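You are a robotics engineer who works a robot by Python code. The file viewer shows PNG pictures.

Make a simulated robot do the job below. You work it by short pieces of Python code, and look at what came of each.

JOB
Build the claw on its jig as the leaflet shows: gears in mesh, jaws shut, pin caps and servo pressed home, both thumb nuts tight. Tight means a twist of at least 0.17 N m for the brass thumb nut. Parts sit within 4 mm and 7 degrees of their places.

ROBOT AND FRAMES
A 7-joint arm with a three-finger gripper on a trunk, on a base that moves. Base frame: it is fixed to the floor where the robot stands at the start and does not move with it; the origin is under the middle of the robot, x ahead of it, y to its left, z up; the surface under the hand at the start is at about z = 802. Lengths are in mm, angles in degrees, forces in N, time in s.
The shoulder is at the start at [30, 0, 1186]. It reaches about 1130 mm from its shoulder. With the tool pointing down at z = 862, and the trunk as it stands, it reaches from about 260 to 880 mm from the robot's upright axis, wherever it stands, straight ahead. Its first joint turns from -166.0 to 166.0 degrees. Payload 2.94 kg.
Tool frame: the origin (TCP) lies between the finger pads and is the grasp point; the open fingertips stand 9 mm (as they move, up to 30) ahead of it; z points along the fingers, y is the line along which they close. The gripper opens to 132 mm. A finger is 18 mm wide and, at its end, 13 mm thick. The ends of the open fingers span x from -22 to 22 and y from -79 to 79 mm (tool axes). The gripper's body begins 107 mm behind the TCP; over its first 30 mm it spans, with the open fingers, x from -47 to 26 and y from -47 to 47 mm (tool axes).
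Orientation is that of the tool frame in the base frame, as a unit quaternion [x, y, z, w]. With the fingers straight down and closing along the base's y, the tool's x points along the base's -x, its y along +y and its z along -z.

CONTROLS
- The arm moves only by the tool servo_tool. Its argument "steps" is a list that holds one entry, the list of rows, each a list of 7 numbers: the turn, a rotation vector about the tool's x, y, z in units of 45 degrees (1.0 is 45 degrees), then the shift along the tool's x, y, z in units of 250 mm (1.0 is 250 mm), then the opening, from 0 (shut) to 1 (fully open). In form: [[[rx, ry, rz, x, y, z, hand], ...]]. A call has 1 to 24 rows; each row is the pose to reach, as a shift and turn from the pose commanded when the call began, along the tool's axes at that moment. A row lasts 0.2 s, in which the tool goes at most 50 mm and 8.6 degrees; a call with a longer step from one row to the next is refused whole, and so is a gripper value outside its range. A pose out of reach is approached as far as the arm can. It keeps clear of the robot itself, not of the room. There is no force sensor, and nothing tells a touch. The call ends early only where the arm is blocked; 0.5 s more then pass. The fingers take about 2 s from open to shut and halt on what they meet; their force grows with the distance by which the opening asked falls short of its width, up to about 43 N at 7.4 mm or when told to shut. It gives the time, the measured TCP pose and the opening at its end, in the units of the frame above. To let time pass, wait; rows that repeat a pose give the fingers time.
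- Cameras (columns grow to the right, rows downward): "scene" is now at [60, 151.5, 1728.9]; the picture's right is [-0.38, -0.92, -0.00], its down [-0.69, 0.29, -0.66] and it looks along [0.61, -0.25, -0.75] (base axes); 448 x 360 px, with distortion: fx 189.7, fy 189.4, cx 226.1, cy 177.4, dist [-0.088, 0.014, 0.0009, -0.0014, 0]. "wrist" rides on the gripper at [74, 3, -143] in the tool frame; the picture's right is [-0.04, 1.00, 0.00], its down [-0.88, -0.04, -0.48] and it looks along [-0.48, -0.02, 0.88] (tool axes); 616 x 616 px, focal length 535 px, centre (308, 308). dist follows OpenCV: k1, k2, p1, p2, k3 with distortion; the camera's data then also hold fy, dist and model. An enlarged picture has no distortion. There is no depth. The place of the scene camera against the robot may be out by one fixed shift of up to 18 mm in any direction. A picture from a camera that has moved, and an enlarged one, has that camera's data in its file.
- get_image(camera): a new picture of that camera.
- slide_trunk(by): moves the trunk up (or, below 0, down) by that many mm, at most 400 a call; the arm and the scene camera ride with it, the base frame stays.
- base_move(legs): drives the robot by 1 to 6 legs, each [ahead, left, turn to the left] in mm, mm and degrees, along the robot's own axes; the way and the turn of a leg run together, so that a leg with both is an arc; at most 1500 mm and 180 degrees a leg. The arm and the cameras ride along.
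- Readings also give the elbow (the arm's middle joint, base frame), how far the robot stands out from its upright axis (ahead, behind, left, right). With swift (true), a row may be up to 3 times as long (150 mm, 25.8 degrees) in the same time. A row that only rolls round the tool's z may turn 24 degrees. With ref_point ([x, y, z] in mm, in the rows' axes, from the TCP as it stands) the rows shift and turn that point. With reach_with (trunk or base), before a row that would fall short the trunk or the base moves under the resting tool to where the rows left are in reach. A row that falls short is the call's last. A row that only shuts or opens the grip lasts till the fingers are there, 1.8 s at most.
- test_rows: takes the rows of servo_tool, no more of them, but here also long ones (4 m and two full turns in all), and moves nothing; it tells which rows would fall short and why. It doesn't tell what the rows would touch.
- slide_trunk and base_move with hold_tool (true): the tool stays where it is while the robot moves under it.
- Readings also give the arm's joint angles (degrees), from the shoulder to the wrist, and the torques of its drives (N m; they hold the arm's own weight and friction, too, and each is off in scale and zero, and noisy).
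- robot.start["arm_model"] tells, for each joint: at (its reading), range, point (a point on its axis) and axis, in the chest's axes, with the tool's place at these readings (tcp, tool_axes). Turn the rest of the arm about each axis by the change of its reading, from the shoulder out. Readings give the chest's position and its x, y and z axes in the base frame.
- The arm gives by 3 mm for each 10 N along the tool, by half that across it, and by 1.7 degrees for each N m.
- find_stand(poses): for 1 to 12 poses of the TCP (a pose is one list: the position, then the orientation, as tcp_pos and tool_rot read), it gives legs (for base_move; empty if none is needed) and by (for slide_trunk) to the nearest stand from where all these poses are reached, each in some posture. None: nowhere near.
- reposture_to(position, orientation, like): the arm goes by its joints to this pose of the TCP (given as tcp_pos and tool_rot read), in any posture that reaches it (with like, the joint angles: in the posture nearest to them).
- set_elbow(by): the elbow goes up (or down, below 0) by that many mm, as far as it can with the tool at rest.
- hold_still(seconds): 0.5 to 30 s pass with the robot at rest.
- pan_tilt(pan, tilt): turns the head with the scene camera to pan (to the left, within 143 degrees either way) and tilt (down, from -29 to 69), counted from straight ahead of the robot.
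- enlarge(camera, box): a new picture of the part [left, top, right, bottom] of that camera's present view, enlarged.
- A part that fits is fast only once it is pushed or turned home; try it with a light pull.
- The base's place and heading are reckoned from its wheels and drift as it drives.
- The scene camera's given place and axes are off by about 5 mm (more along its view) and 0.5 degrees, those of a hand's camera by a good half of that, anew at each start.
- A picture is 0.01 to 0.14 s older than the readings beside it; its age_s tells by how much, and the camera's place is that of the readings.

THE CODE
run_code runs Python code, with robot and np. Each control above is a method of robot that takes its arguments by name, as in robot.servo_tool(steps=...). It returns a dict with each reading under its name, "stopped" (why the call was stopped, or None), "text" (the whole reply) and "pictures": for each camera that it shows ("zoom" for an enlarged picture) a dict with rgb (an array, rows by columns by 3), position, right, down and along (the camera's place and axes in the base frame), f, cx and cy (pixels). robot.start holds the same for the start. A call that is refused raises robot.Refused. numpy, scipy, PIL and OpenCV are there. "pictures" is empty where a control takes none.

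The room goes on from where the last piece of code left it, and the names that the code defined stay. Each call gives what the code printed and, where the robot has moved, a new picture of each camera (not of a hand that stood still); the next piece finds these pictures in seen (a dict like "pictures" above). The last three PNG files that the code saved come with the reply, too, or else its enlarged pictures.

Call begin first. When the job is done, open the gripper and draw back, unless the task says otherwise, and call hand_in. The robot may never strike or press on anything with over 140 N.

Request:
begin()

```text
The code runs in /workdir/runs/start0.
time: 0.0
tcp_pos: [312.7, -388.6, 1082.5]
tool_rot: [0.0, 1.0, 0.001, 0.0]
gripper_width: 132.1
joint angles: [54.1, 3.6, 20.0, 108.2, 0.1, 48.1, -54.1]
joint torques: [1.38, -20.05, -18.16, -12.11, 0.08, -0.27, -0.09]
elbow: [114.8, -115.8, 1597.1]
trunk travel left (down, up): [-250.0, 290.0]
robot x, y, heading: [-0.7, 2.9, -0.3]
stands out: [377.0, 278.0, 271.0, 477.0]
chest position: [3.4, -3.0, 1185.0]
chest axes: [[1.0, 0.0, -0.0024], [0.0, 1.0, 0.0017], [0.0024, -0.0017, 1.0]]
head pan, tilt: [-22.5, 48.2]
at 0 s; pictures: scene, wrist
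```

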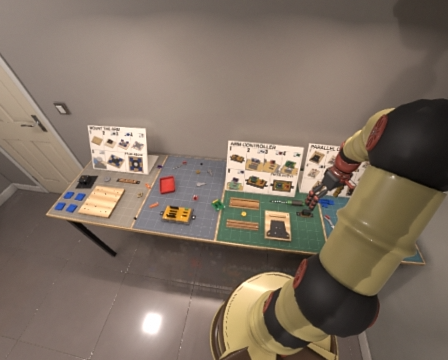

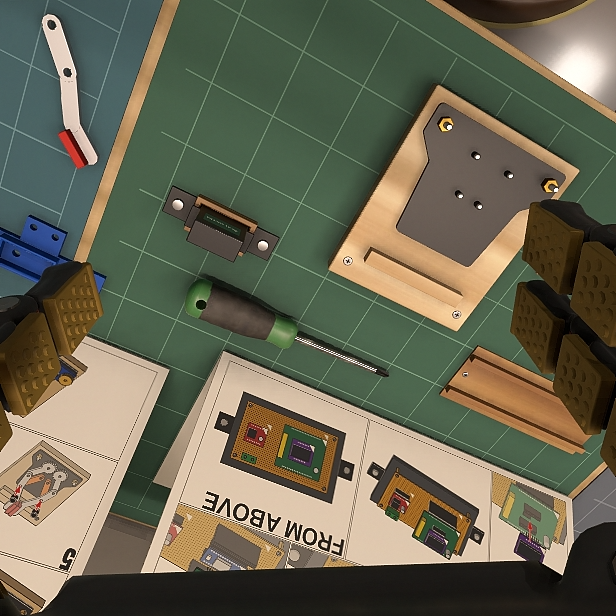

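```python
print(robot.start.keys())
print(robot.start['text'])
print(robot.start['arm_model'])
for k,v in robot.start['pictures'].items():
    print(k,{a:b for a,b in v.items() if a!='rgb'})
r=robot.enlarge(camera='scene',box=[200,120,440,300])
print(r['text'])
print({a:b for a,b in r['pictures']['zoom'].items() if a!='rgb'}, r['pictures']['zoom']['rgb'].shape)
```

```text
dict_keys(['stopped', 'text', 'time', 'tcp_pos', 'tool_rot', 'gripper_width', 'joint angles', 'joint torques', 'elbow', 'trunk travel left (down, up)', 'robot x, y, heading', 'stands out', 'chest position', 'chest axes', 'head pan, tilt', 'pictures', 'arm_model'])
time: 0.0
tcp_pos: [312.7, -388.6, 1082.5]
tool_rot: [0.0, 1.0, 0.001, 0.0]
gripper_width: 132.1
joint angles: [54.1, 3.6, 20.0, 108.2, 0.1, 48.1, -54.1]
joint torques: [1.38, -20.05, -18.16, -12.11, 0.08, -0.27, -0.09]
elbow: [114.8, -115.8, 1597.1]
trunk travel left (down, up): [-250.0, 290.0]
robot x, y, heading: [-0.7, 2.9, -0.3]
stands out: [377.0, 278.0, 271.0, 477.0]
chest position: [3.4, -3.0, 1185.0]
chest axes: [[1.0, 0.0, -0.0024], [0.0, 1.0, 0.0017], [0.0024, -0.0017, 1.0]]
head pan, tilt: [-22.5, 48.2]
{'at': [54.1, 3.62, 20.0, 108.22, 0.06, 48.09, -54.14], 'range': [[-164.0, 164.0], [-84.0, 118.0], [-26.0, 95.0], [2.0, 147.0], [-164.0, 164.0], [-115.0, 115.0], [-172.0, 172.0]], 'point': [[27.6, 1.7, -176.9], [27.1, 2.0, 1.1], [34.9, -9.1, 224.3], [109.3, -112.2, 412.9], [183.4, -214.5, 356.1], [306.5, -384.2, 169.5], [306.7, -384.4, 99.5]], 'axis': [[0.0024, -0.0017, -1.0], [0.8101, 0.5863, 0.001], [0.8101, 0.5863, 0.001], [0.8101, 0.5863, 0.001], [0.4385, -0.6047, -0.6649], [0.8105, 0.5858, 0.0017], [0.0038, -0.0024, -1.0]], 'slides': [False, False, False, False, False, False, False], 'tcp': [307.5, -384.9, -98.5], 'tool_axes':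 [[-1.0, 0.0, -0.0038], [0.0, 1.0, -0.0024], [0.0038, -0.0024, -1.0]]}
scene {'position': array([  60. ,  151.5, 1728.9]), 'right': array([-3.827e-01, -9.239e-01, -6.000e-04]), 'down': array([-0.6905,  0.2865, -0.6642]), 'along': array([ 0.6138, -0.2537, -0.7476]), 'f': 189.7, 'cx': 226.1, 'cy': 177.4, 'fy': 189.4, 'dist': array([-0.088 ,  0.014 ,  0.0009, -0.0014,  0.    ]), 'model': 'radial', 'age_s': 0.019}
wrist {'position': array([ 238.8, -385.7, 1224.7]), 'right': array([0.0431, 0.9991, 0.0011]), 'down': array([ 0.8794, -0.0385,  0.4746]), 'along': array([ 0.4742, -0.0195, -0.8802]), 'f': 535.3, 'cx': 308.0, 'cy': 308.0, 'age_s': 0.029}
1.64 times; it has an f, cx and cy of its own
{'position': array([  60. ,  151.5, 1728.9]), 'right': array([-3.827e-01, -9.239e-01, -6.000e-04]), 'down': array([-0.6905,  0.2865, -0.6642]), 'along': array([ 0.6138, -0.2537, -0.7476]), 'f': 311.1, 'cx': 44.1, 'cy': 117.4, 'age_s': 0.019} (358, 448, 3)
at 0 s; pictures: 002_zoom.png
```

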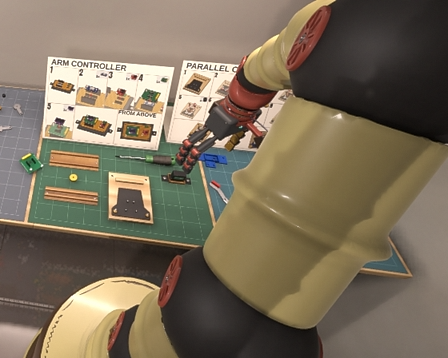

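```python
import cv2, time, os
from scipy.spatial.transform import Rotation as Rot
from PIL import Image
np.set_printoptions(precision=2,suppress=True,linewidth=150)
def ray(p,u,v):
    if 'dist' in p and p.get('dist') is not None:
        K=np.array([[p['f'],0,p['cx']],[0,p.get('fy',p['f']),p['cy']],[0,0,1]])
        x,y=cv2.undistortPoints(np.array([[[u,v]]],float),K,np.array(p['dist']))[0,0]
    else:
        x=(u-p['cx'])/p['f'];y=(v-p['cy'])/p['f']
    d=np.array(p['along'])+x*np.array(p['right'])+y*np.array(p['down'])
    return np.array(p['position']),d/np.linalg.norm(d)
def onz(p,u,v,z=802):
    o,d=ray(p,u,v); return o+d*(z-o[2])/d[2]
def proj(p,X):
    d=np.array(X,float)-p['position']
    x=d@p['right']/(d@p['along']);y=d@p['down']/(d@p['along'])
    return np.array([p['cx']+p['f']*x,p['cy']+p['f']*y]).T
def tri(obs):
    A=np.zeros((3,3));b=np.zeros(3)
    rs=[ray(*o) for o in obs]
    for o,d in rs:
        M=np.eye(3)-np.outer(d,d);A+=M;b+=M@o
    X=np.linalg.solve(A,b)
    return X,[round(float(np.linalg.norm(np.cross(X-o,d))),2) for o,d in rs]
s=robot.start['pictures']['scene'];w=robot.start['pictures']['wrist']
for uv in [(47,215),(215,241),(322,255),(424,263),(95,150),(220,157),(277,225)]:
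    print(uv,onz(s,*uv))
for uv in [(170,0),(80,260),(440,85),(578,168),(460,330),(330,270),(70,100),(30,250),(165,370)]:
    print(uv,onz(w,*uv))
print(os.getcwd(),os.listdir('.'))
```

```text
(47, 215) [953.09 933.35 802.  ]
(215, 241) [443.41  54.12 802.  ]
(322, 255) [ 166.68 -404.31  802.  ]
(424, 263) [ -97.4  -868.27  802.  ]
(95, 150) [1485.21  679.86  802.  ]
(220, 157) [1020.69 -197.99  802.  ]
(277, 225) [ 397.9  -285.31  802.  ]
(170, 0) [ 223.08 -479.11  802.  ]
(80, 260) [ 411.4  -587.88  802.  ]
(440, 85) [ 285.27 -290.42  802.  ]
(578, 168) [ 350.79 -177.46  802.  ]
(460, 330) [ 495.54 -256.68  802.  ]
(330, 270) [ 430.09 -374.46  802.  ]
(70, 100) [ 283.78 -563.79  802.  ]
(30, 250) [ 400.47 -627.93  802.  ]
(165, 370) [ 527.87 -534.63  802.  ]
/workdir/runs/start0 ['now.json', '.link', '.new', '.mark', '.shown', 'printed.txt', 'pics']
at 0 s; pictures: none, as the robot has not moved
```

```python
def show(p,name,scale=1):
    im=Image.fromarray(p['rgb'].astype(np.uint8))
    if scale!=1: im=im.resize((int(im.width*scale),int(im.height*scale)),Image.LANCZOS)
    im.save(name)
r=robot.pan_tilt(pan=-100,tilt=50)
print(r['text'],r['pictures'].keys())
p=robot.get_image(camera='scene')['pictures']['scene'];show(p,'a.png',2)
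r=robot.pan_tilt(pan=-60,tilt=50)
p=robot.get_image(camera='scene')['pictures']['scene'];show(p,'b.png',2)
```

```text
time: 1.9
tcp_pos: [312.8, -388.8, 1082.4]
tool_rot: [0.0, 1.0, 0.001, 0.0]
gripper_width: 132.1
joint angles: [54.1, 3.7, 20.0, 108.1, 0.0, 48.2, -54.1]
joint torques: [1.22, -19.79, -18.2, -11.85, 0.1, -0.27, -0.05]
elbow: [114.8, -115.8, 1597.1]
trunk travel left (down, up): [-250.0, 290.0]
robot x, y, heading: [-0.7, 2.9, -0.3]
stands out: [377.0, 278.0, 270.0, 477.0]
chest position: [3.3, -3.0, 1185.0]
chest axes: [[1.0, 0.0, -0.0024], [0.0, 1.0, 0.0017], [0.0024, -0.0017, 1.0]]
head pan, tilt: [-100.0, 50.1] dict_keys([])
at 3 s; pictures: scene, wrist, a.png, b.png
```

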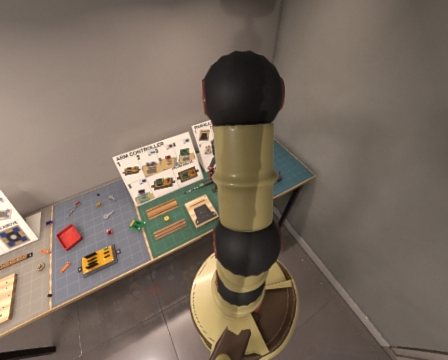

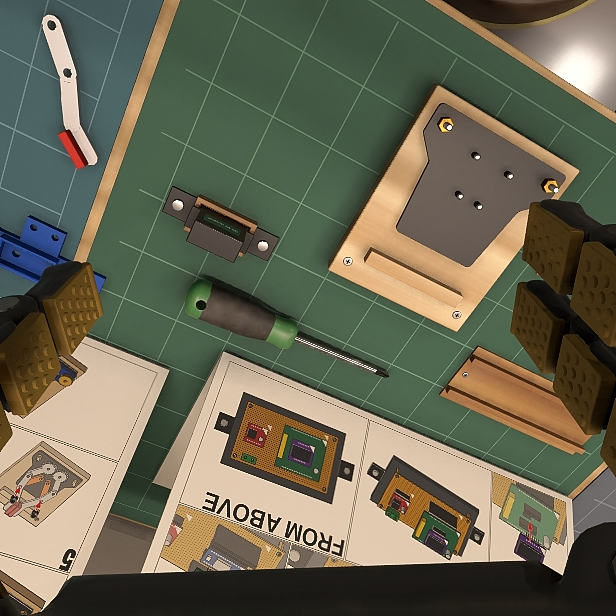

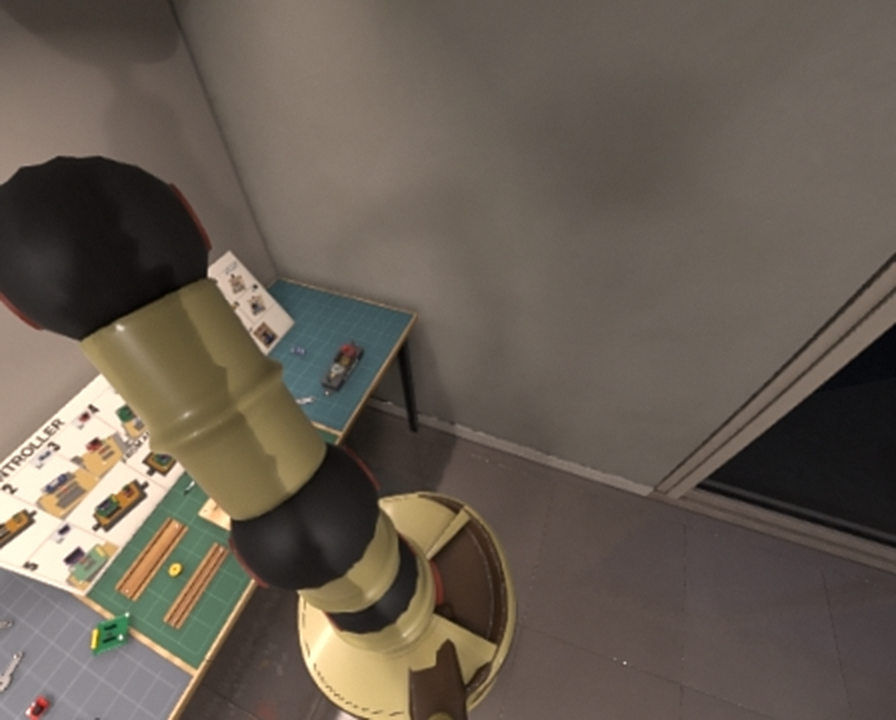

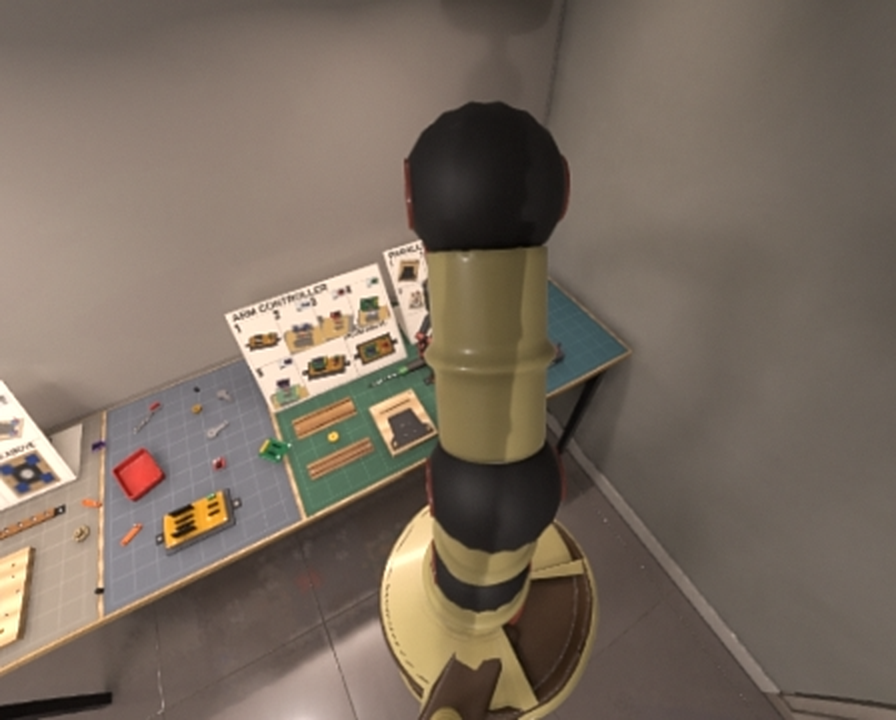

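```python
class S: pass
st=S()
st.p=np.array(r['tcp_pos'],float); st.R=Rot.from_quat(r['tool_rot']); st.g=1.0; st.last=r
A=np.array([np.cos(np.radians(-30)),np.sin(np.radians(-30)),0]);B=np.array([-A[1],A[0],0]);Z=np.array([0,0,1.])
def W(a,b,z): return a*A+b*B+z*Z
def AB(p): p=np.array(p); return np.array([p@A,p@B,p[2]])
Rdown=Rot.from_quat([0,1,0,0])
def RD(yaw,pitch=0,roll=0):
    # yaw: heading (base frame) of the tool's -x (the way the camera looks). pitch>0 tips the fingers forward (toward -x tool)
    return Rot.from_euler('z',yaw,degrees=True)*Rdown*Rot.from_euler('y',-pitch,degrees=True)*Rot.from_euler('x',roll,degrees=True)
def meas(r=None):
    r=r or st.last
    return np.array(r['tcp_pos'],float),Rot.from_quat(r['tool_rot'])
def rows_for(poses):
    rows=[]
    for p,R,g in poses:
        rv=(st.R.inv()*R).as_rotvec(degrees=True)/45
        d=st.R.inv().apply(p-st.p)/250
        rows.append([float(x) for x in (*rv,*d,g)])
    return rows
def send(poses,**kw):
    for i in range(0,len(poses),24):
        ch=poses[i:i+24]
        r=robot.servo_tool(steps=[rows_for(ch)],**kw)
        st.last=r
        st.g=ch[-1][2]
        if r['stopped']:
            print('STOPPED',r['stopped']); print(r['text'])
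            st.p,st.R=meas(r)
            return r
        st.p,st.R=np.array(ch[-1][0],float),ch[-1][1]
    return r
def interp(p0,R0,p1,R1,g,v=45,w=8):
    rv=(R0.inv()*R1).as_rotvec()
    n=int(max(1,np.ceil(np.linalg.norm(p1-p0)/v),np.ceil(np.degrees(np.linalg.norm(rv))/w)))
    return [(p0+(p1-p0)*k/n,R0*Rot.from_rotvec(rv*k/n),g) for k in range(1,n+1)]
def rep(r=None):
    r=r or st.last
    p,R=meas(r)
    print('t',r['time'],'p',p,'err',p-st.p,'rerr',(R*st.R.inv()).as_rotvec(degrees=True),'w',r['gripper_width'],'q',r['joint angles'])
def move(p=None,R=None,g=None,v=45,w=8,quiet=False,hold=0):
    p=st.p.copy() if p is None else np.array(p,float); R=st.R if R is None else R; g=st.g if g is None else g
    ps=interp(st.p,st.R,p,R,g,v,w); ps+= [ps[-1]]*hold
    r=send(ps)
    if not quiet: rep(r)
    return r
def test(p,R):
    ps=interp(st.p,st.R,np.array(p,float),R,st.g,200,30)
    return robot.test_rows(steps=[rows_for(ps)])['text']
def wimg(): return robot.get_image(camera='wrist')['pictures']['wrist']
def zoom(box,cam='wrist'): return robot.enlarge(camera=cam,box=[int(x) for x in box])['pictures']['zoom']
CAMP=np.array([74,3,-143.])
print(test(W(420,-380,1060),RD(-30,30)))
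move(W(420,-380,1060),RD(-30,30))
p=wimg();Image.fromarray(p['rgb'][::-1,::-1]).save('a.png')
```

```text
every row is in reach
t 5.8 p [ 174.7 -538.2 1062.2] err [0.97 0.89 2.2 ] rerr [-0.19  0.02 -0.19] w 132.1 q [86.8, 1.8, 30.5, 106.0, 48.9, 33.8, -96.2]
at 6 s; pictures: scene, wrist, a.png
```

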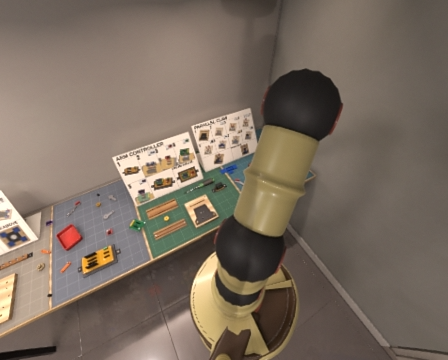

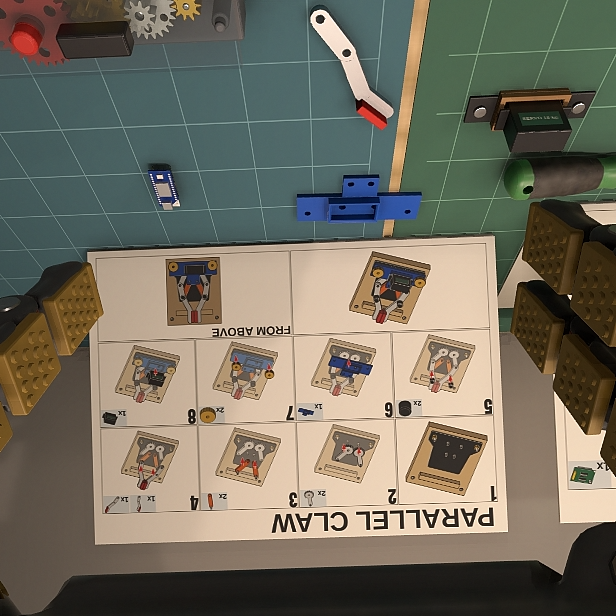

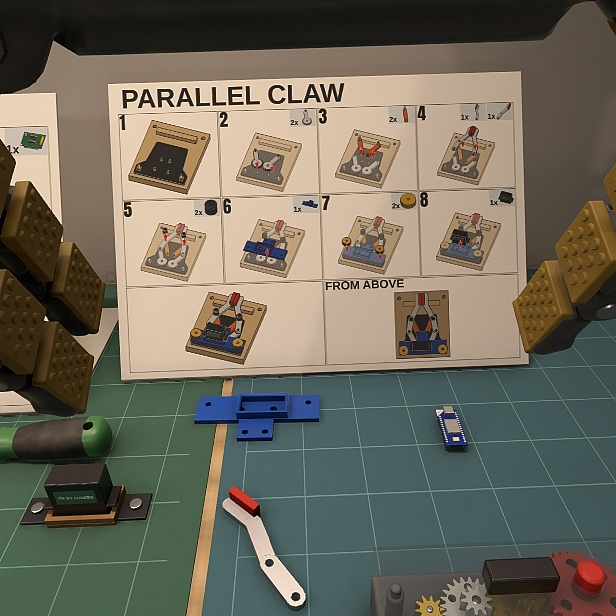

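```python
def flipbox(b): return [616-b[2],616-b[3],616-b[0],616-b[1]]
def zf(b):
    z=zoom(flipbox(b)); return z['rgb'][::-1,::-1]
boxes=[[115,100,225,210],[215,98,325,208],[315,95,425,205],[415,92,525,202],[118,190,228,300],[218,188,328,298],[315,185,425,295],[415,182,525,292],[170,275,280,385],[368,270,478,380]]
ims=[zf(b) for b in boxes]
print(ims[0].shape)
Image.fromarray(np.vstack([np.hstack(ims[0:2]),np.hstack(ims[2:4])])).save('a.png')
Image.fromarray(np.vstack([np.hstack(ims[4:6]),np.hstack(ims[6:8])])).save('b.png')
Image.fromarray(np.hstack(ims[8:10])).save('c.png')
```

```text
(616, 616, 3)
at 6 s; pictures: a.png, b.png, c.png
```

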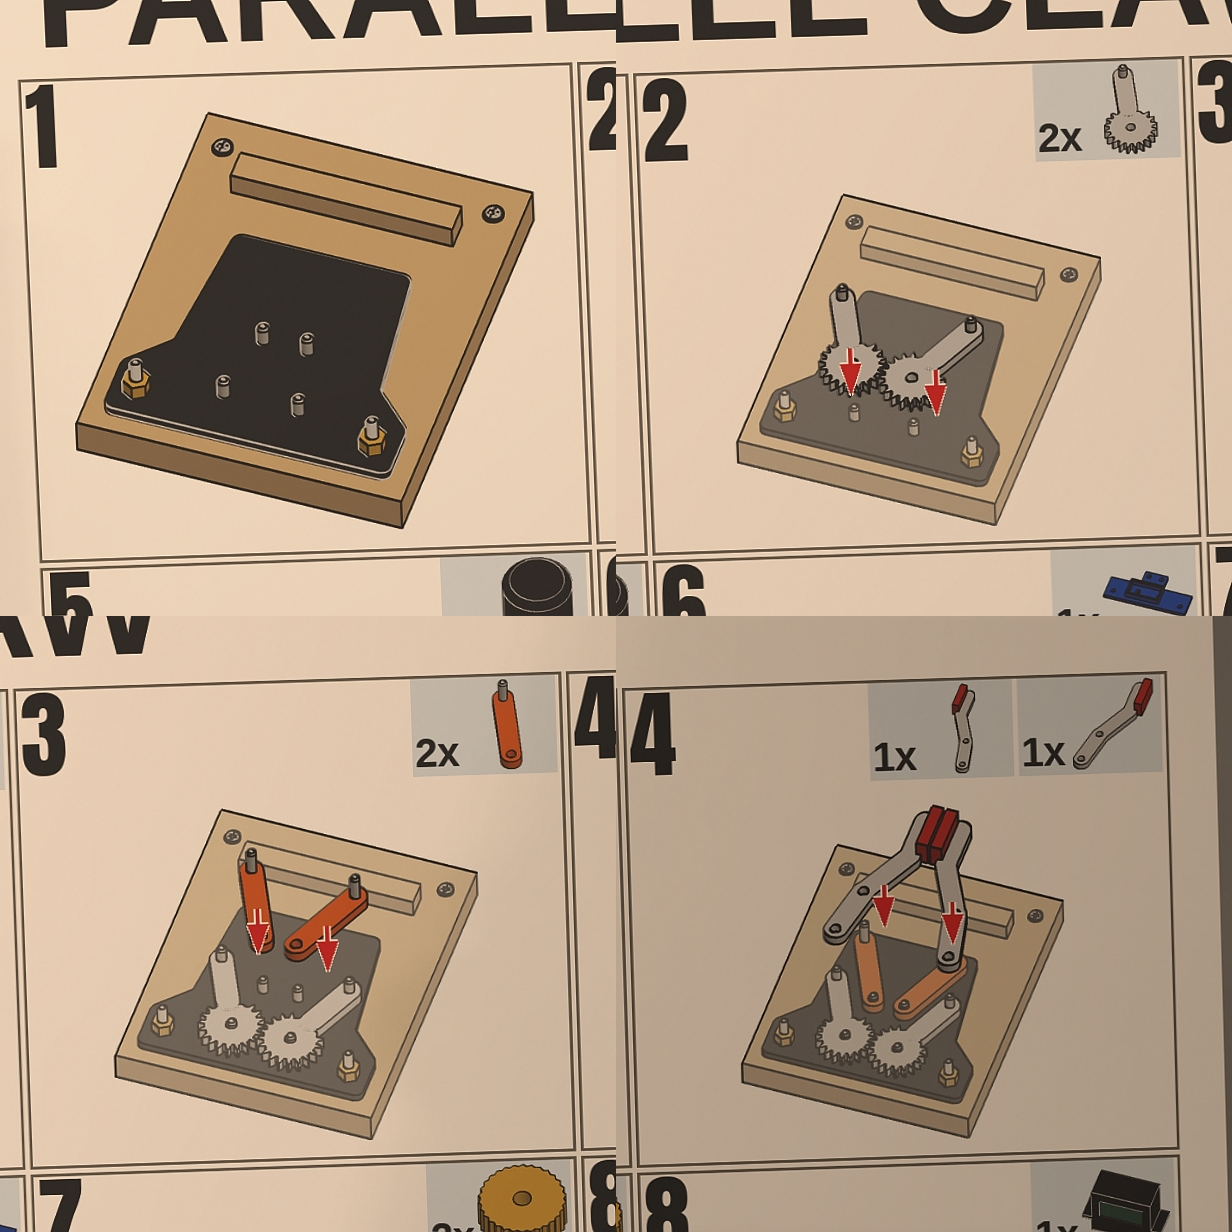

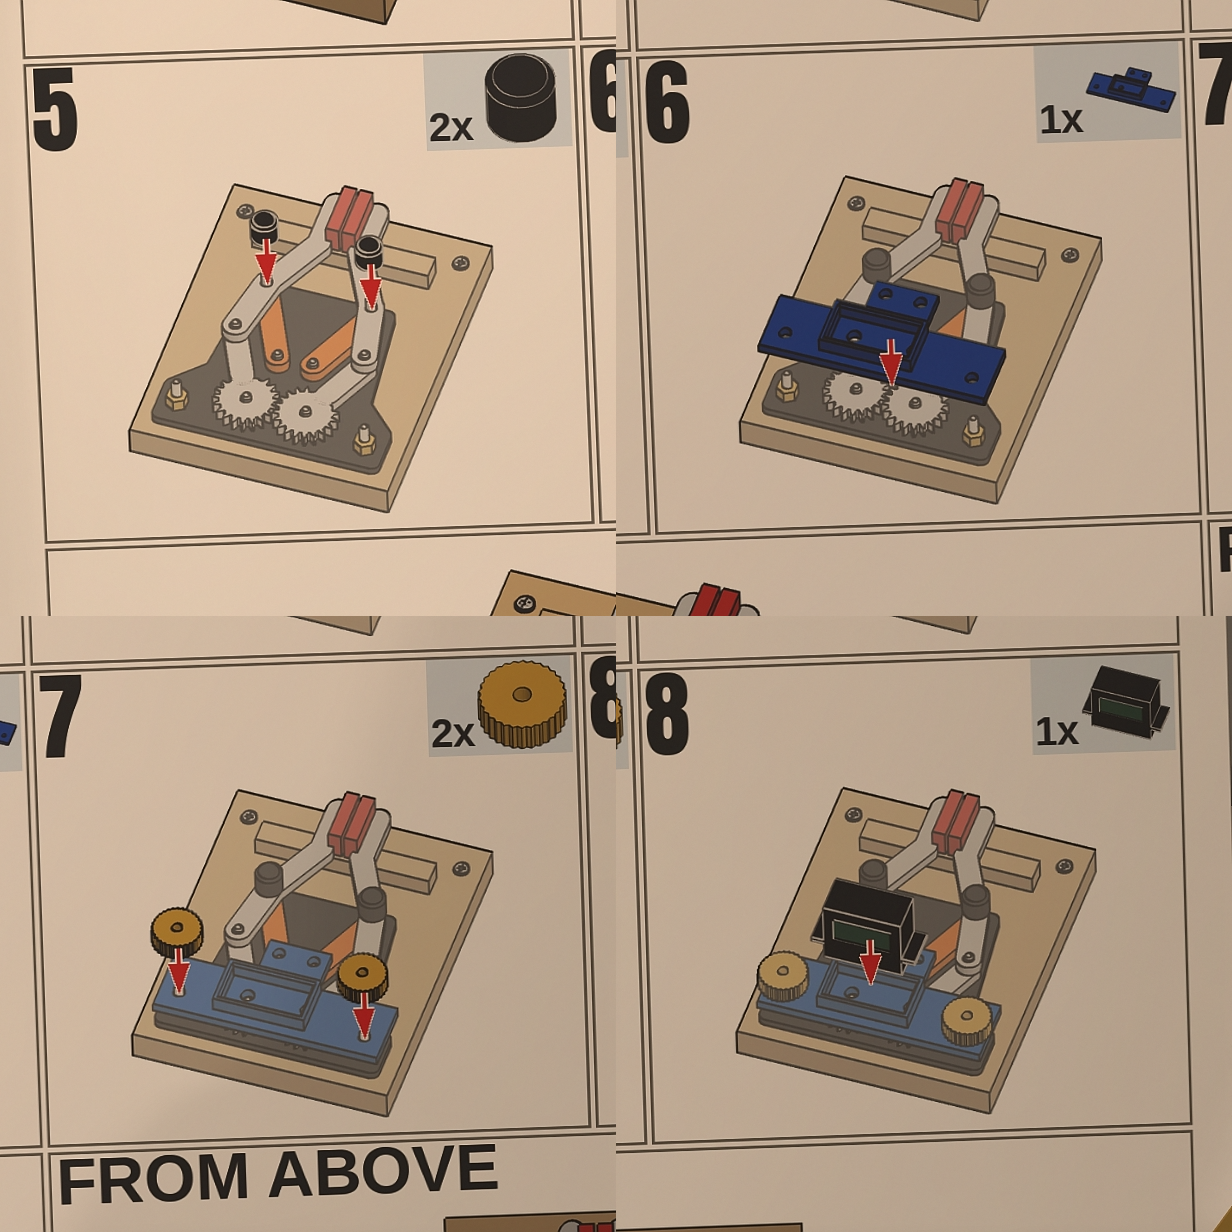

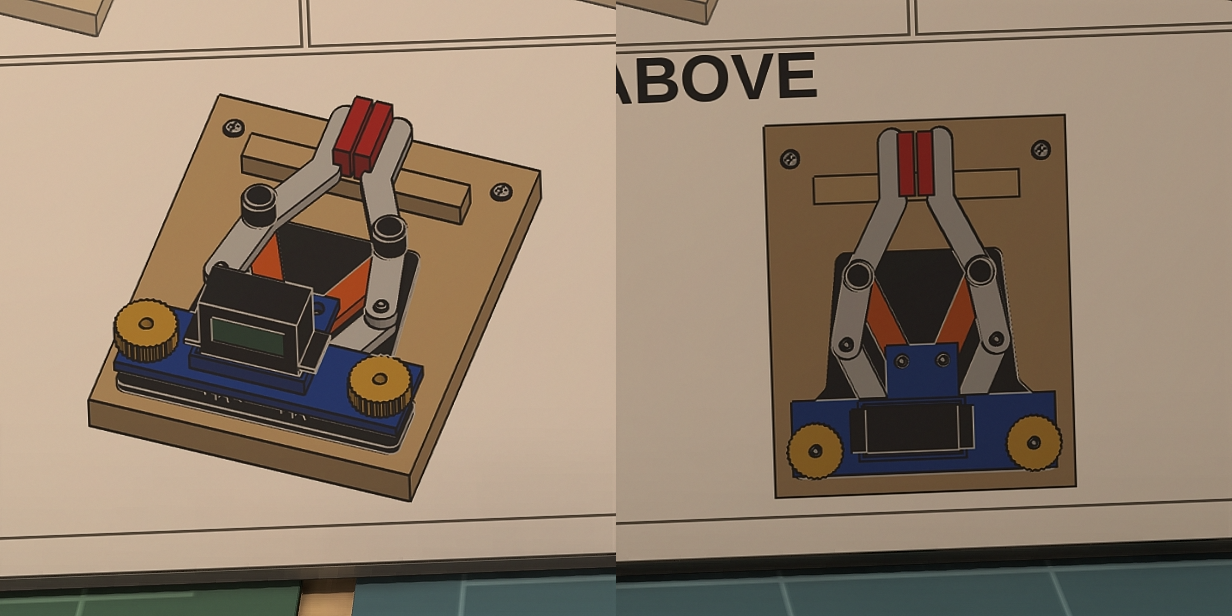

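```python
r=robot.pan_tilt(pan=-5,tilt=50)
p=robot.get_image(camera='scene')['pictures']['scene'];show(p,'a.png',2)
sc0=p
zs=[zoom(b,'scene') for b in ([90,130,210,230],[190,130,310,230],[90,190,210,290],[190,190,310,290])]
print([z['rgb'].shape for z in zs])
Image.fromarray(np.vstack([np.hstack([z['rgb'] for z in zs[:2]]),np.hstack([z['rgb'] for z in zs[2:]])])).save('b.png')
```

```text
[(358, 448, 3), (358, 448, 3), (358, 448, 3), (358, 448, 3)]
at 7 s; pictures: scene, wrist, a.png, b.png
```

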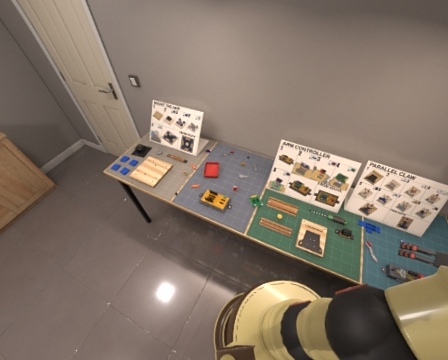

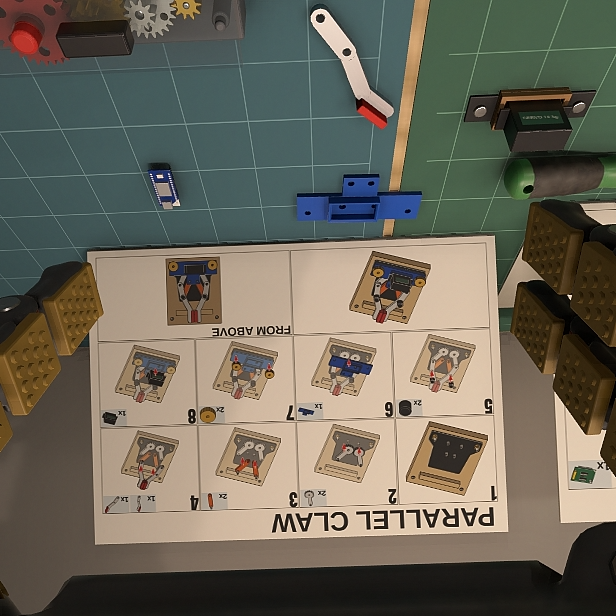

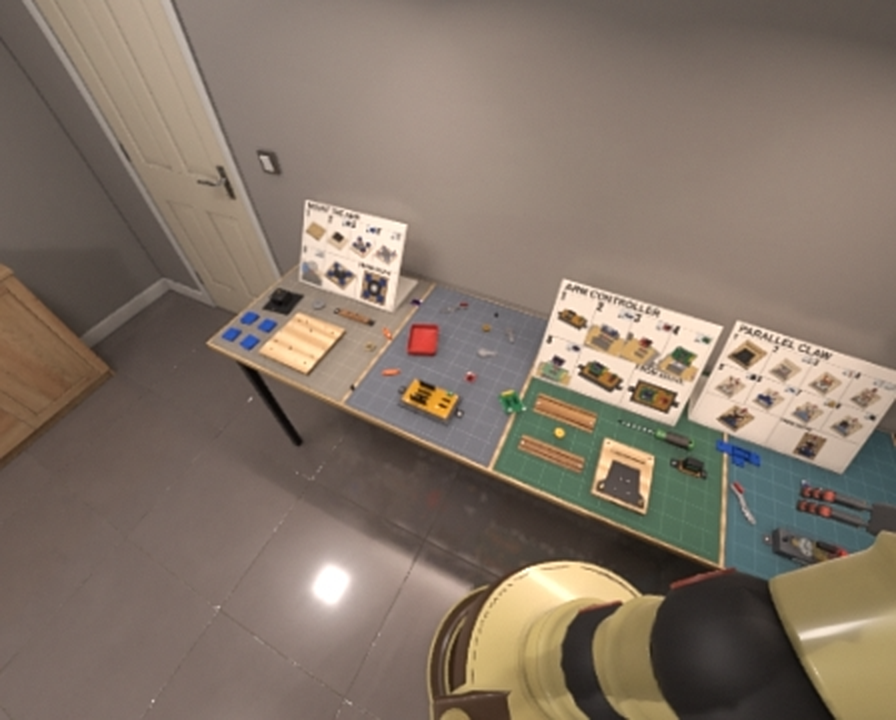

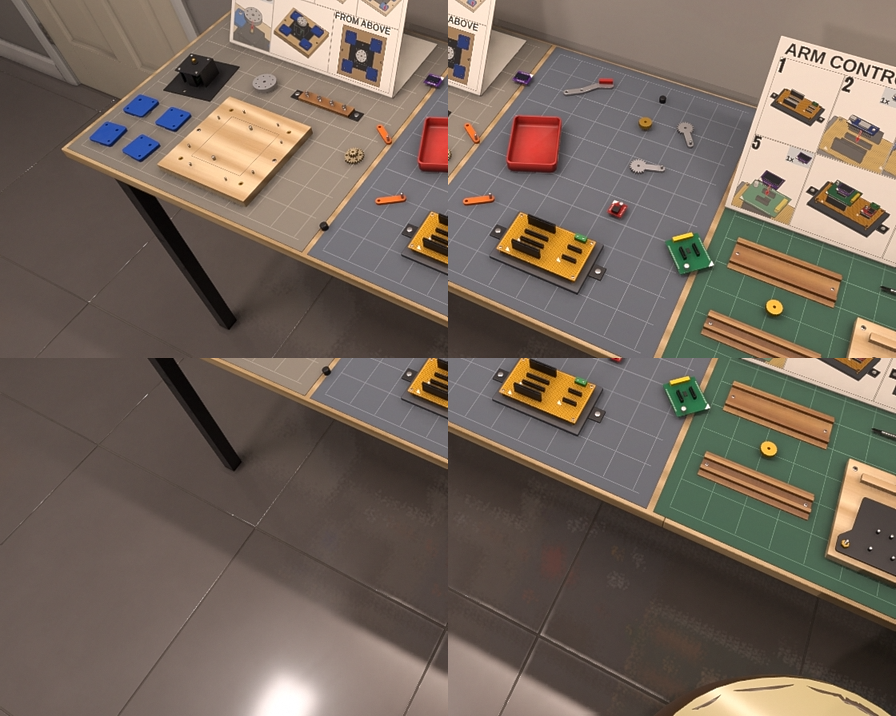

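```python
rough={'link1':AB(onz(zs[0],391,200)),'link2':AB(onz(zs[0],383,133)),'cap1':AB(onz(zs[0],324,227)),'jawL':AB(onz(zs[1],590-448,88)),'cap2':AB(onz(zs[1],662-448,100)),
'nut1':AB(onz(zs[1],645-448,124)),'gear1':AB(onz(zs[1],686-448,134)),'gear2':AB(onz(zs[1],646-448,167)),'nut2':AB(onz(zs[1],774-448,308)),
'jig':AB(onz(sc0,311,240)),'servo':AB(onz(sc0,345,233)),'plate':AB(onz(sc0,370,227)),'jawR':AB(onz(sc0,371,251))}
for k,v in rough.items(): print(k,v,np.hypot(*v[:2]))
print(robot.find_stand(poses=[[*W(v[0],v[1],815),*RD(-30).as_quat()] for k,v in rough.items() if k!='servo']))
```

```text
link1 [521.07 653.18 802.  ] 835.5621314115085
link2 [656.42 752.49 802.  ] 998.5573015781972
cap1 [421.18 728.33 802.  ] 841.3425338178638
jawL [862.44 596.81 802.  ] 1048.8032725001383
cap2 [891.37 452.13 802.  ] 999.4846492304307
nut1 [815.58 458.29 802.  ] 935.5251479216521
gear1 [824.   377.79 802.  ] 906.4782446176849
gear2 [715.48 416.38 802.  ] 827.8200046971624
nut2 [533.6  131.26 802.  ] 549.5114276072778
jig [469.33 -53.21 802.  ] 472.33803082822203
servo [ 581.58 -217.25  802.  ] 620.8328255738063
plate [ 675.4 -348.9  802. ] 760.194407285119
jawR [ 533.89 -353.01  802.  ] 640.0406155251674
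{'stopped': None, 'text': 'legs: [[300.0, 75.0, 0.0]]\nby: 100.0', 'legs': [[300.0, 75.0, 0.0]], 'by': 100.0, 'pictures': {}}
at 7 s; pictures: scene, wrist
```

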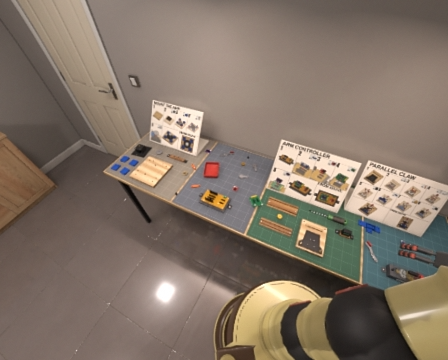

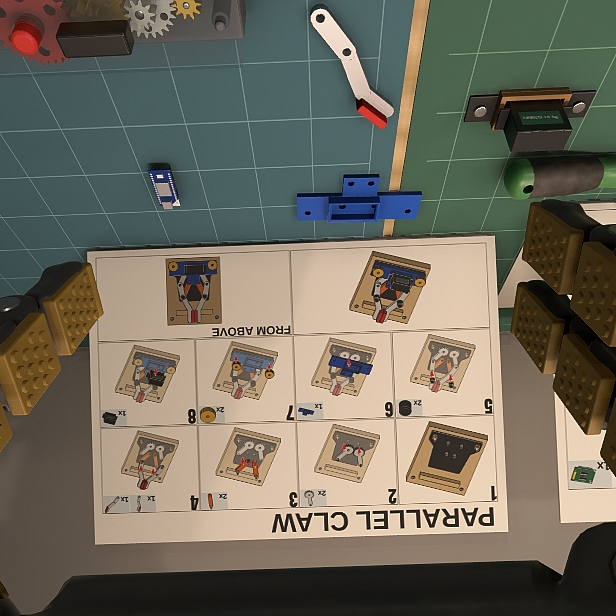

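```python
move(W(400,-250,1100),RD(-30))
d=W(90,245,0)
r=robot.base_move(legs=[[float(d[0]),float(d[1]),0]])
print(r['text'])
st.last=r; st.p,st.R=meas(r)
r=robot.pan_tilt(pan=-40,tilt=58)
```

```text
t 8.7 p [ 218.5 -414.9 1103.1] err [-2.91  1.61  3.1 ] rerr [-0.52  0.26 -0.02] w 132.1 q [65.5, 0.4, 17.9, 112.1, -0.4, 49.3, -35.2]
time: 11.4
tcp_pos: [421.0, -245.4, 1103.8]
tool_rot: [0.259, 0.966, 0.0, -0.002]
gripper_width: 132.1
joint angles: [65.6, 0.6, 17.9, 111.9, -0.2, 49.6, -35.4]
joint torques: [1.38, -17.71, -17.33, -12.44, 0.16, -0.27, -0.15]
elbow: [277.3, 67.8, 1610.1]
trunk travel left (down, up): [-250.0, 290.0]
robot x, y, heading: [202.6, 168.5, -0.1]
stands out: [280.0, 295.0, 270.0, 495.0]
chest position: [204.8, 169.6, 1185.7]
chest axes: [[1.0, 0.0004, -0.0017], [-0.0004, 1.0, 0.0017], [0.0017, -0.0017, 1.0]]
head pan, tilt: [-4.9, 50.1]
at 13 s; pictures: scene, wrist
```

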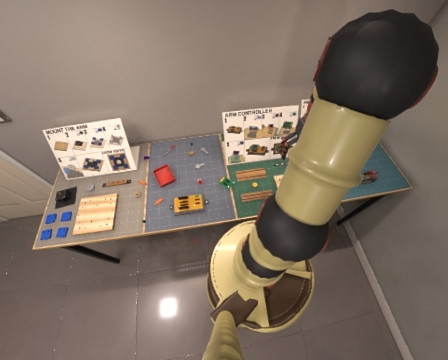

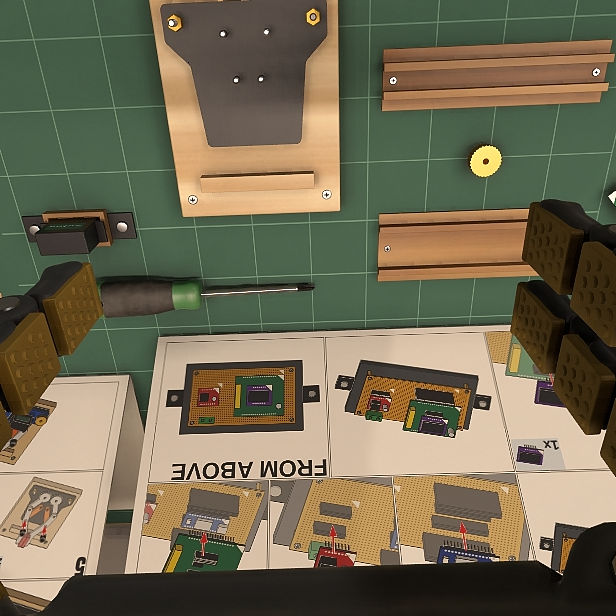

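```python
def sync(r=None):
    st.p,st.R=meas(r)
def goto(p=None,R=None,g=None,v=45,w=8,n=2,tol=0.25,quiet=False):
    # free-air move, then trim by the measured pose
    p=st.p.copy() if p is None else np.array(p,float); R=st.R if R is None else R
    r=move(p,R,g,v,w,quiet=True)
    for i in range(n):
        if r['stopped']: break
        mp,mR=meas(r)
        if np.linalg.norm(mp-p)<tol and np.degrees((mR.inv()*R).magnitude())<0.15: break
        sync(r); r=move(p,R,quiet=True)
    if not quiet: rep(r)
    return r
move(W(430,-43,930),RD(-30))
for i in range(4):
    sync(); move(W(430,-43,930),RD(-30))
p=wimg();Image.fromarray(p['rgb'][::-1,::-1]).save('a.png')
print({a:b for a,b in p.items() if a!='rgb'})
```

```text
t 14.8 p [ 352.5 -252.4  931.3] err [ 1.61 -0.16  1.3 ] rerr [ 0.06  0.22 -0.13] w 132.1 q [74.2, 10.3, 29.5, 113.7, -0.4, 26.4, -43.8]
t 15.7 p [ 348.8 -253.3  929.1] err [-2.09 -1.06 -0.9 ] rerr [-0.31 -0.27 -0.02] w 132.1 q [74.6, 10.2, 29.7, 113.9, 0.2, 25.7, -44.7]
t 16.3 p [ 352.3 -251.3  929.6] err [ 1.41  0.94 -0.4 ] rerr [ 0.06  0.22 -0.13] w 132.1 q [74.2, 10.4, 29.5, 113.7, -0.6, 26.3, -43.6]
t 16.8 p [ 349.8 -252.1  930.9] err [-1.09  0.14  0.9 ] rerr [ 0.27 -0.31  0.45] w 132.1 q [74.8, 10.4, 29.5, 113.7, 1.0, 26.3, -46.1]
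t 17.2 p [ 351.1 -251.2  930.2] err [0.21 1.04 0.2 ] rerr [-0.11  0.03 -0.02] w 132.1 q [74.4, 10.3, 29.6, 113.9, -0.1, 25.9, -44.2]
{'position': array([ 288.7, -210.3, 1072.3]), 'right': array([ 0.54,  0.84, -0.  ]), 'down': array([ 0.74, -0.47,  0.48]), 'along': array([ 0.4 , -0.26, -0.88]), 'f': 535.3, 'cx': 308.0, 'cy': 308.0, 'age_s': 0.02}
at 17 s; pictures: scene, wrist, a.png
```

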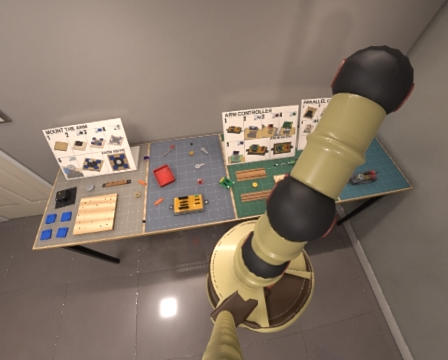

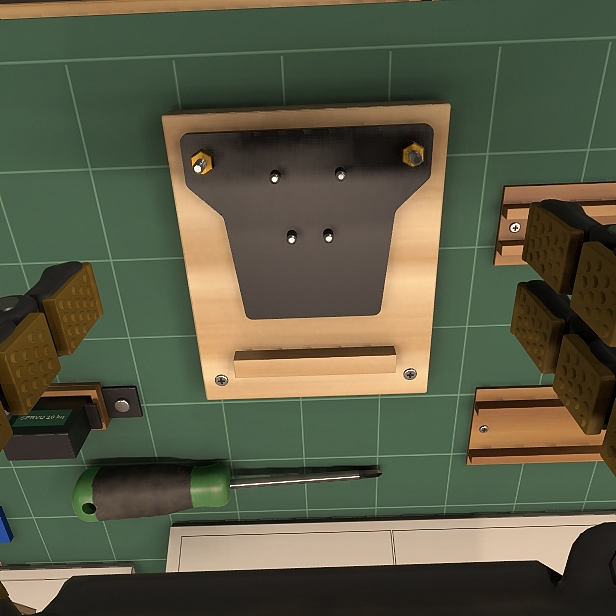

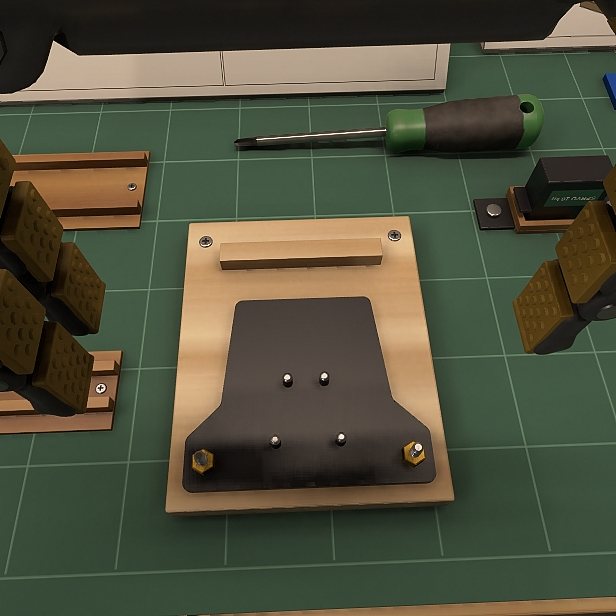

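```python
def gray(p): return cv2.cvtColor(p['rgb'].astype(np.uint8),cv2.COLOR_RGB2GRAY)
p0=wimg(); g0=gray(p0)
pts=np.array([[201,163],[414,156],[292,237],[328,236],[221,380],[410,374]],np.float32)
Xs=np.array([onz(p0,*q,820) for q in pts])
print(r['text'][:0], st.last['pictures'].keys())
def chk(tag):
    p=wimg()
    q,_,_=cv2.calcOpticalFlowPyrLK(g0,gray(p),pts.reshape(-1,1,2),None,winSize=(25,25))
    q=q.reshape(-1,2)
    pr=proj(p,Xs)
    mp,mR=meas()
    print(tag,'seen px',(q-pts).mean(0),'pred px',(pr-pts).mean(0),'tcp',AB(mp),'rerr',(mR*RD(-30).inv()).as_rotvec(degrees=True),st.last['joint angles'])
for i in range(3):
    move(quiet=True); chk('zero')
for i in range(6):
    move(st.p+0.5*A,quiet=True); chk('+a')
for i in range(6):
    move(st.p-0.5*A,quiet=True); chk('-a')
for i in range(6):
    move(st.p+0.5*B,quiet=True); chk('+b')
for i in range(6):
    move(st.p-0.5*B,quiet=True); chk('-b')
```

```text
dict_keys([])
zero seen px [ 0.34 -0.33] pred px [ 0.29 -0.23] tcp [429.9  -42.21 929.9 ] rerr [-0.03 -0.11 -0.02] [74.4, 10.3, 29.6, 113.8, -0.1, 25.9, -44.2]
zero seen px [ 0.12 -0.48] pred px [ 0.07 -0.43] tcp [429.98 -42.16 930.  ] rerr [-0.03 -0.11 -0.02] [74.4, 10.3, 29.6, 113.8, -0.1, 25.9, -44.2]
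zero seen px [ 0.16 -0.48] pred px [ 0.05 -0.48] tcp [429.98 -42.16 930.  ] rerr [-0.03 -0.11 -0.02] [74.4, 10.3, 29.6, 113.8, 0.0, 25.9, -44.3]
+a seen px [ 0.15 -0.48] pred px [ 0.05 -0.48] tcp [429.98 -42.16 930.  ] rerr [-0.03 -0.11 -0.02] [74.4, 10.3, 29.6, 113.8, 0.0, 25.9, -44.3]
+a seen px [ 1.03 -3.49] pred px [ 2.85 -6.19] tcp [430.82 -42.6  930.  ] rerr [-0.03 -0.11 -0.02] [74.3, 10.4, 29.6, 113.7, -0.1, 26.1, -44.2]
+a seen px [-0.86 -3.52] pred px [ 1.12 -3.82] tcp [430.82 -42.6  928.4 ] rerr [-0.03 -0.11 -0.02] [74.1, 10.4, 29.6, 113.7, -0.1, 26.0, -44.0]
+a seen px [-0.7  -3.85] pred px [ 1.42 -4.23] tcp [431.   -42.72 928.6 ] rerr [-0.03 -0.11 -0.02] [74.1, 10.4, 29.6, 113.7, 0.0, 26.0, -44.0]
+a seen px [-0.05 -4.96] pred px [ 2.87 -6.22] tcp [432.79 -41.81 927.6 ] rerr [-0.03 -0.11 -0.02] [74.1, 10.5, 29.6, 113.6, 0.0, 26.0, -44.0]
+a seen px [ 0.01 -5.06] pred px [ 2.92 -6.28] tcp [432.79 -41.81 927.7 ] rerr [-0.03 -0.11 -0.02] [74.1, 10.5, 29.6, 113.6, 0.0, 26.0, -44.0]
-a seen px [-0.03 -5.05] pred px [ 2.8  -6.23] tcp [432.79 -41.81 927.7 ] rerr [-0.03 -0.11 -0.02] [74.1, 10.5, 29.6, 113.6, 0.0, 26.0, -44.0]
-a seen px [ 0.   -5.08] pred px [ 2.97 -6.33] tcp [432.79 -41.81 927.7 ] rerr [-0.03 -0.11 -0.02] [74.1, 10.5, 29.6, 113.6, 0.0, 26.0, -44.0]
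-a seen px [ 0.17 -4.31] pred px [ 1.28 -6.26] tcp [432.53 -42.76 929.3 ] rerr [-0.03 -0.11 -0.02] [74.2, 10.4, 29.6, 113.7, 0.0, 26.0, -44.1]
-a seen px [ 0.16 -2.36] pred px [ 2.19 -0.7 ] tcp [431.54 -42.64 929.1 ] rerr [-0.03 -0.11 -0.02] [74.3, 10.4, 29.6, 113.7, 0.0, 25.9, -44.2]
-a seen px [ 0.18 -2.2 ] pred px [ 2.21 -0.5 ] tcp [431.45 -42.69 929.1 ] rerr [-0.03 -0.11 -0.02] [74.3, 10.4, 29.6, 113.7, 0.0, 25.9, -44.2]
-a seen px [ 0.33 -1.47] pred px [ 2.47 -2.97] tcp [432.13 -42.88 928.5 ] rerr [-0.03 -0.11 -0.02] [74.3, 10.3, 29.6, 113.8, 0.0, 25.9, -44.2]
+b seen px [ 0.28 -1.26] pred px [ 2.5  -2.97] tcp [432.   -42.84 928.5 ] rerr [-0.03 -0.11 -0.02] [74.3, 10.3, 29.6, 113.8, 0.0, 26.0, -44.2]
+b seen px [-1.3  -1.52] pred px [-0.1  -2.68] tcp [430.87 -42.68 928.2 ] rerr [-0.03 -0.11 -0.02] [74.2, 10.4, 29.7, 113.8, -0.1, 25.9, -44.1]
+b seen px [-1.33 -0.76] pred px [-1.09 -3.  ] tcp [430.28 -42.68 928.6 ] rerr [-0.03 -0.11 -0.02] [74.3, 10.3, 29.7, 113.9, 0.0, 25.9, -44.2]
+b seen px [-3.41  0.2 ] pred px [-1.27 -0.08] tcp [429.37 -41.7  928.6 ] rerr [-0.14 -0.08 -0.02] [74.2, 10.1, 29.7, 114.0, -0.1, 25.8, -44.1]
+b seen px [-4.22 -1.25] pred px [-1.04 -3.11] tcp [430.38 -39.85 927.8 ] rerr [-0.14 -0.08 -0.02] [74.1, 10.2, 29.7, 114.0, -0.1, 25.8, -44.0]
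+b seen px [-6.51 -0.59] pred px [-5.36 -1.54] tcp [429.12 -39.65 929.7 ] rerr [-0.14 -0.08 -0.02] [74.0, 10.0, 29.7, 114.1, -0.1, 25.8, -43.9]
-b seen px [-5.78 -0.78] pred px [-4.88 -1.61] tcp [429.45 -40.04 929.2 ] rerr [-0.03 -0.11 -0.02] [74.0, 10.1, 29.7, 114.1, 0.0, 25.8, -43.9]
-b seen px [-3.59 -1.59] pred px [-1.79 -0.71] tcp [429.65 -40.38 928.3 ] rerr [-0.03 -0.11 -0.02] [74.2, 10.1, 29.7, 114.0, 0.0, 25.9, -44.1]
-b seen px [-3.54 -1.41] pred px [-1.67 -0.49] tcp [429.57 -40.43 928.3 ] rerr [-0.03 -0.11 -0.02] [74.2, 10.1, 29.7, 114.0, 0.0, 25.9, -44.1]
-b seen px [-1.34 -1.18] pred px [-0.7  -4.24] tcp [431.18 -41.23 929.4 ] rerr [-0.03 -0.11 -0.02] [74.3, 10.3, 29.7, 113.8, 0.0, 25.9, -44.2]
-b seen px [-1.23 -1.25] pred px [-0.67 -4.35] tcp [431.13 -41.15 929.5 ] rerr [-0.03 -0.11 -0.02] [74.2, 10.3, 29.7, 113.8, 0.0, 25.9, -44.1]
-b seen px [ 1.12 -2.18] pred px [ 0.18 -3.78] tcp [429.88 -41.98 929.6 ] rerr [-0.03 -0.11 -0.02] [74.3, 10.3, 29.6, 113.7, 0.0, 26.0, -44.3]
at 28 s; pictures: scene, wrist
```

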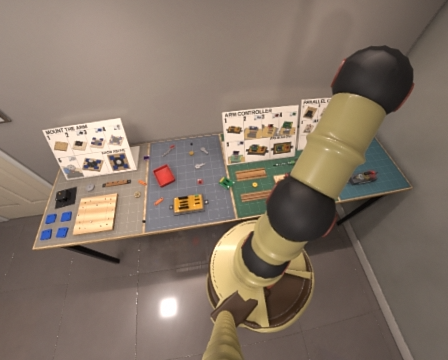

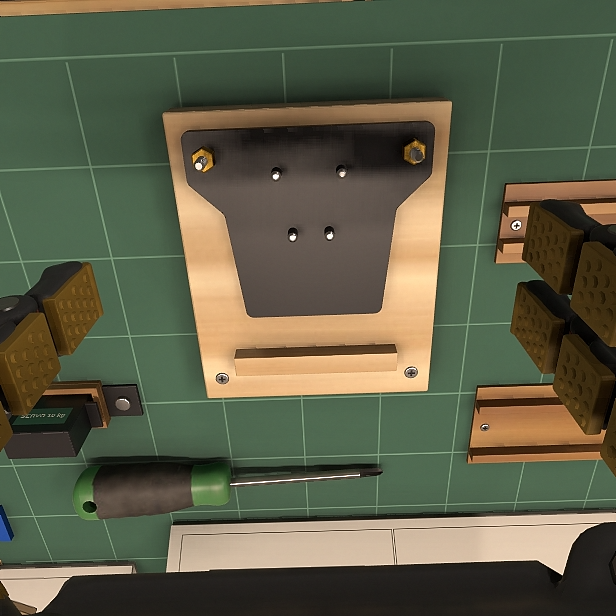

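```python
def zoom_at(X,half,p=None):
    p=p or wimg()
    u,v=proj(p,X)
    u=np.clip(u,half,616-half);v=np.clip(v,half,616-half)
    return zoom([round(u-half),round(v-half),round(u-half)+2*half,round(v-half)+2*half])
p=wimg()
z1=zoom([180,110,310,240]);z2=zoom([310,110,440,240]);z3=zoom([255,150,365,260]);z4=zoom([180,190,440,450])
print({a:b for a,b in z1.items() if a!='rgb'})
Image.fromarray(np.vstack([np.hstack([z1['rgb'],z2['rgb']]),np.hstack([z3['rgb'],z4['rgb']])])).save('a.png')
```

```text
{'position': array([ 290.3, -211.8, 1071.5]), 'right': array([ 0.54,  0.84, -0.  ]), 'down': array([ 0.74, -0.47,  0.48]), 'along': array([ 0.4 , -0.26, -0.88]), 'f': 2536.4, 'cx': 606.5, 'cy': 938.2, 'age_s': 0.046}
at 28 s; pictures: a.png
```

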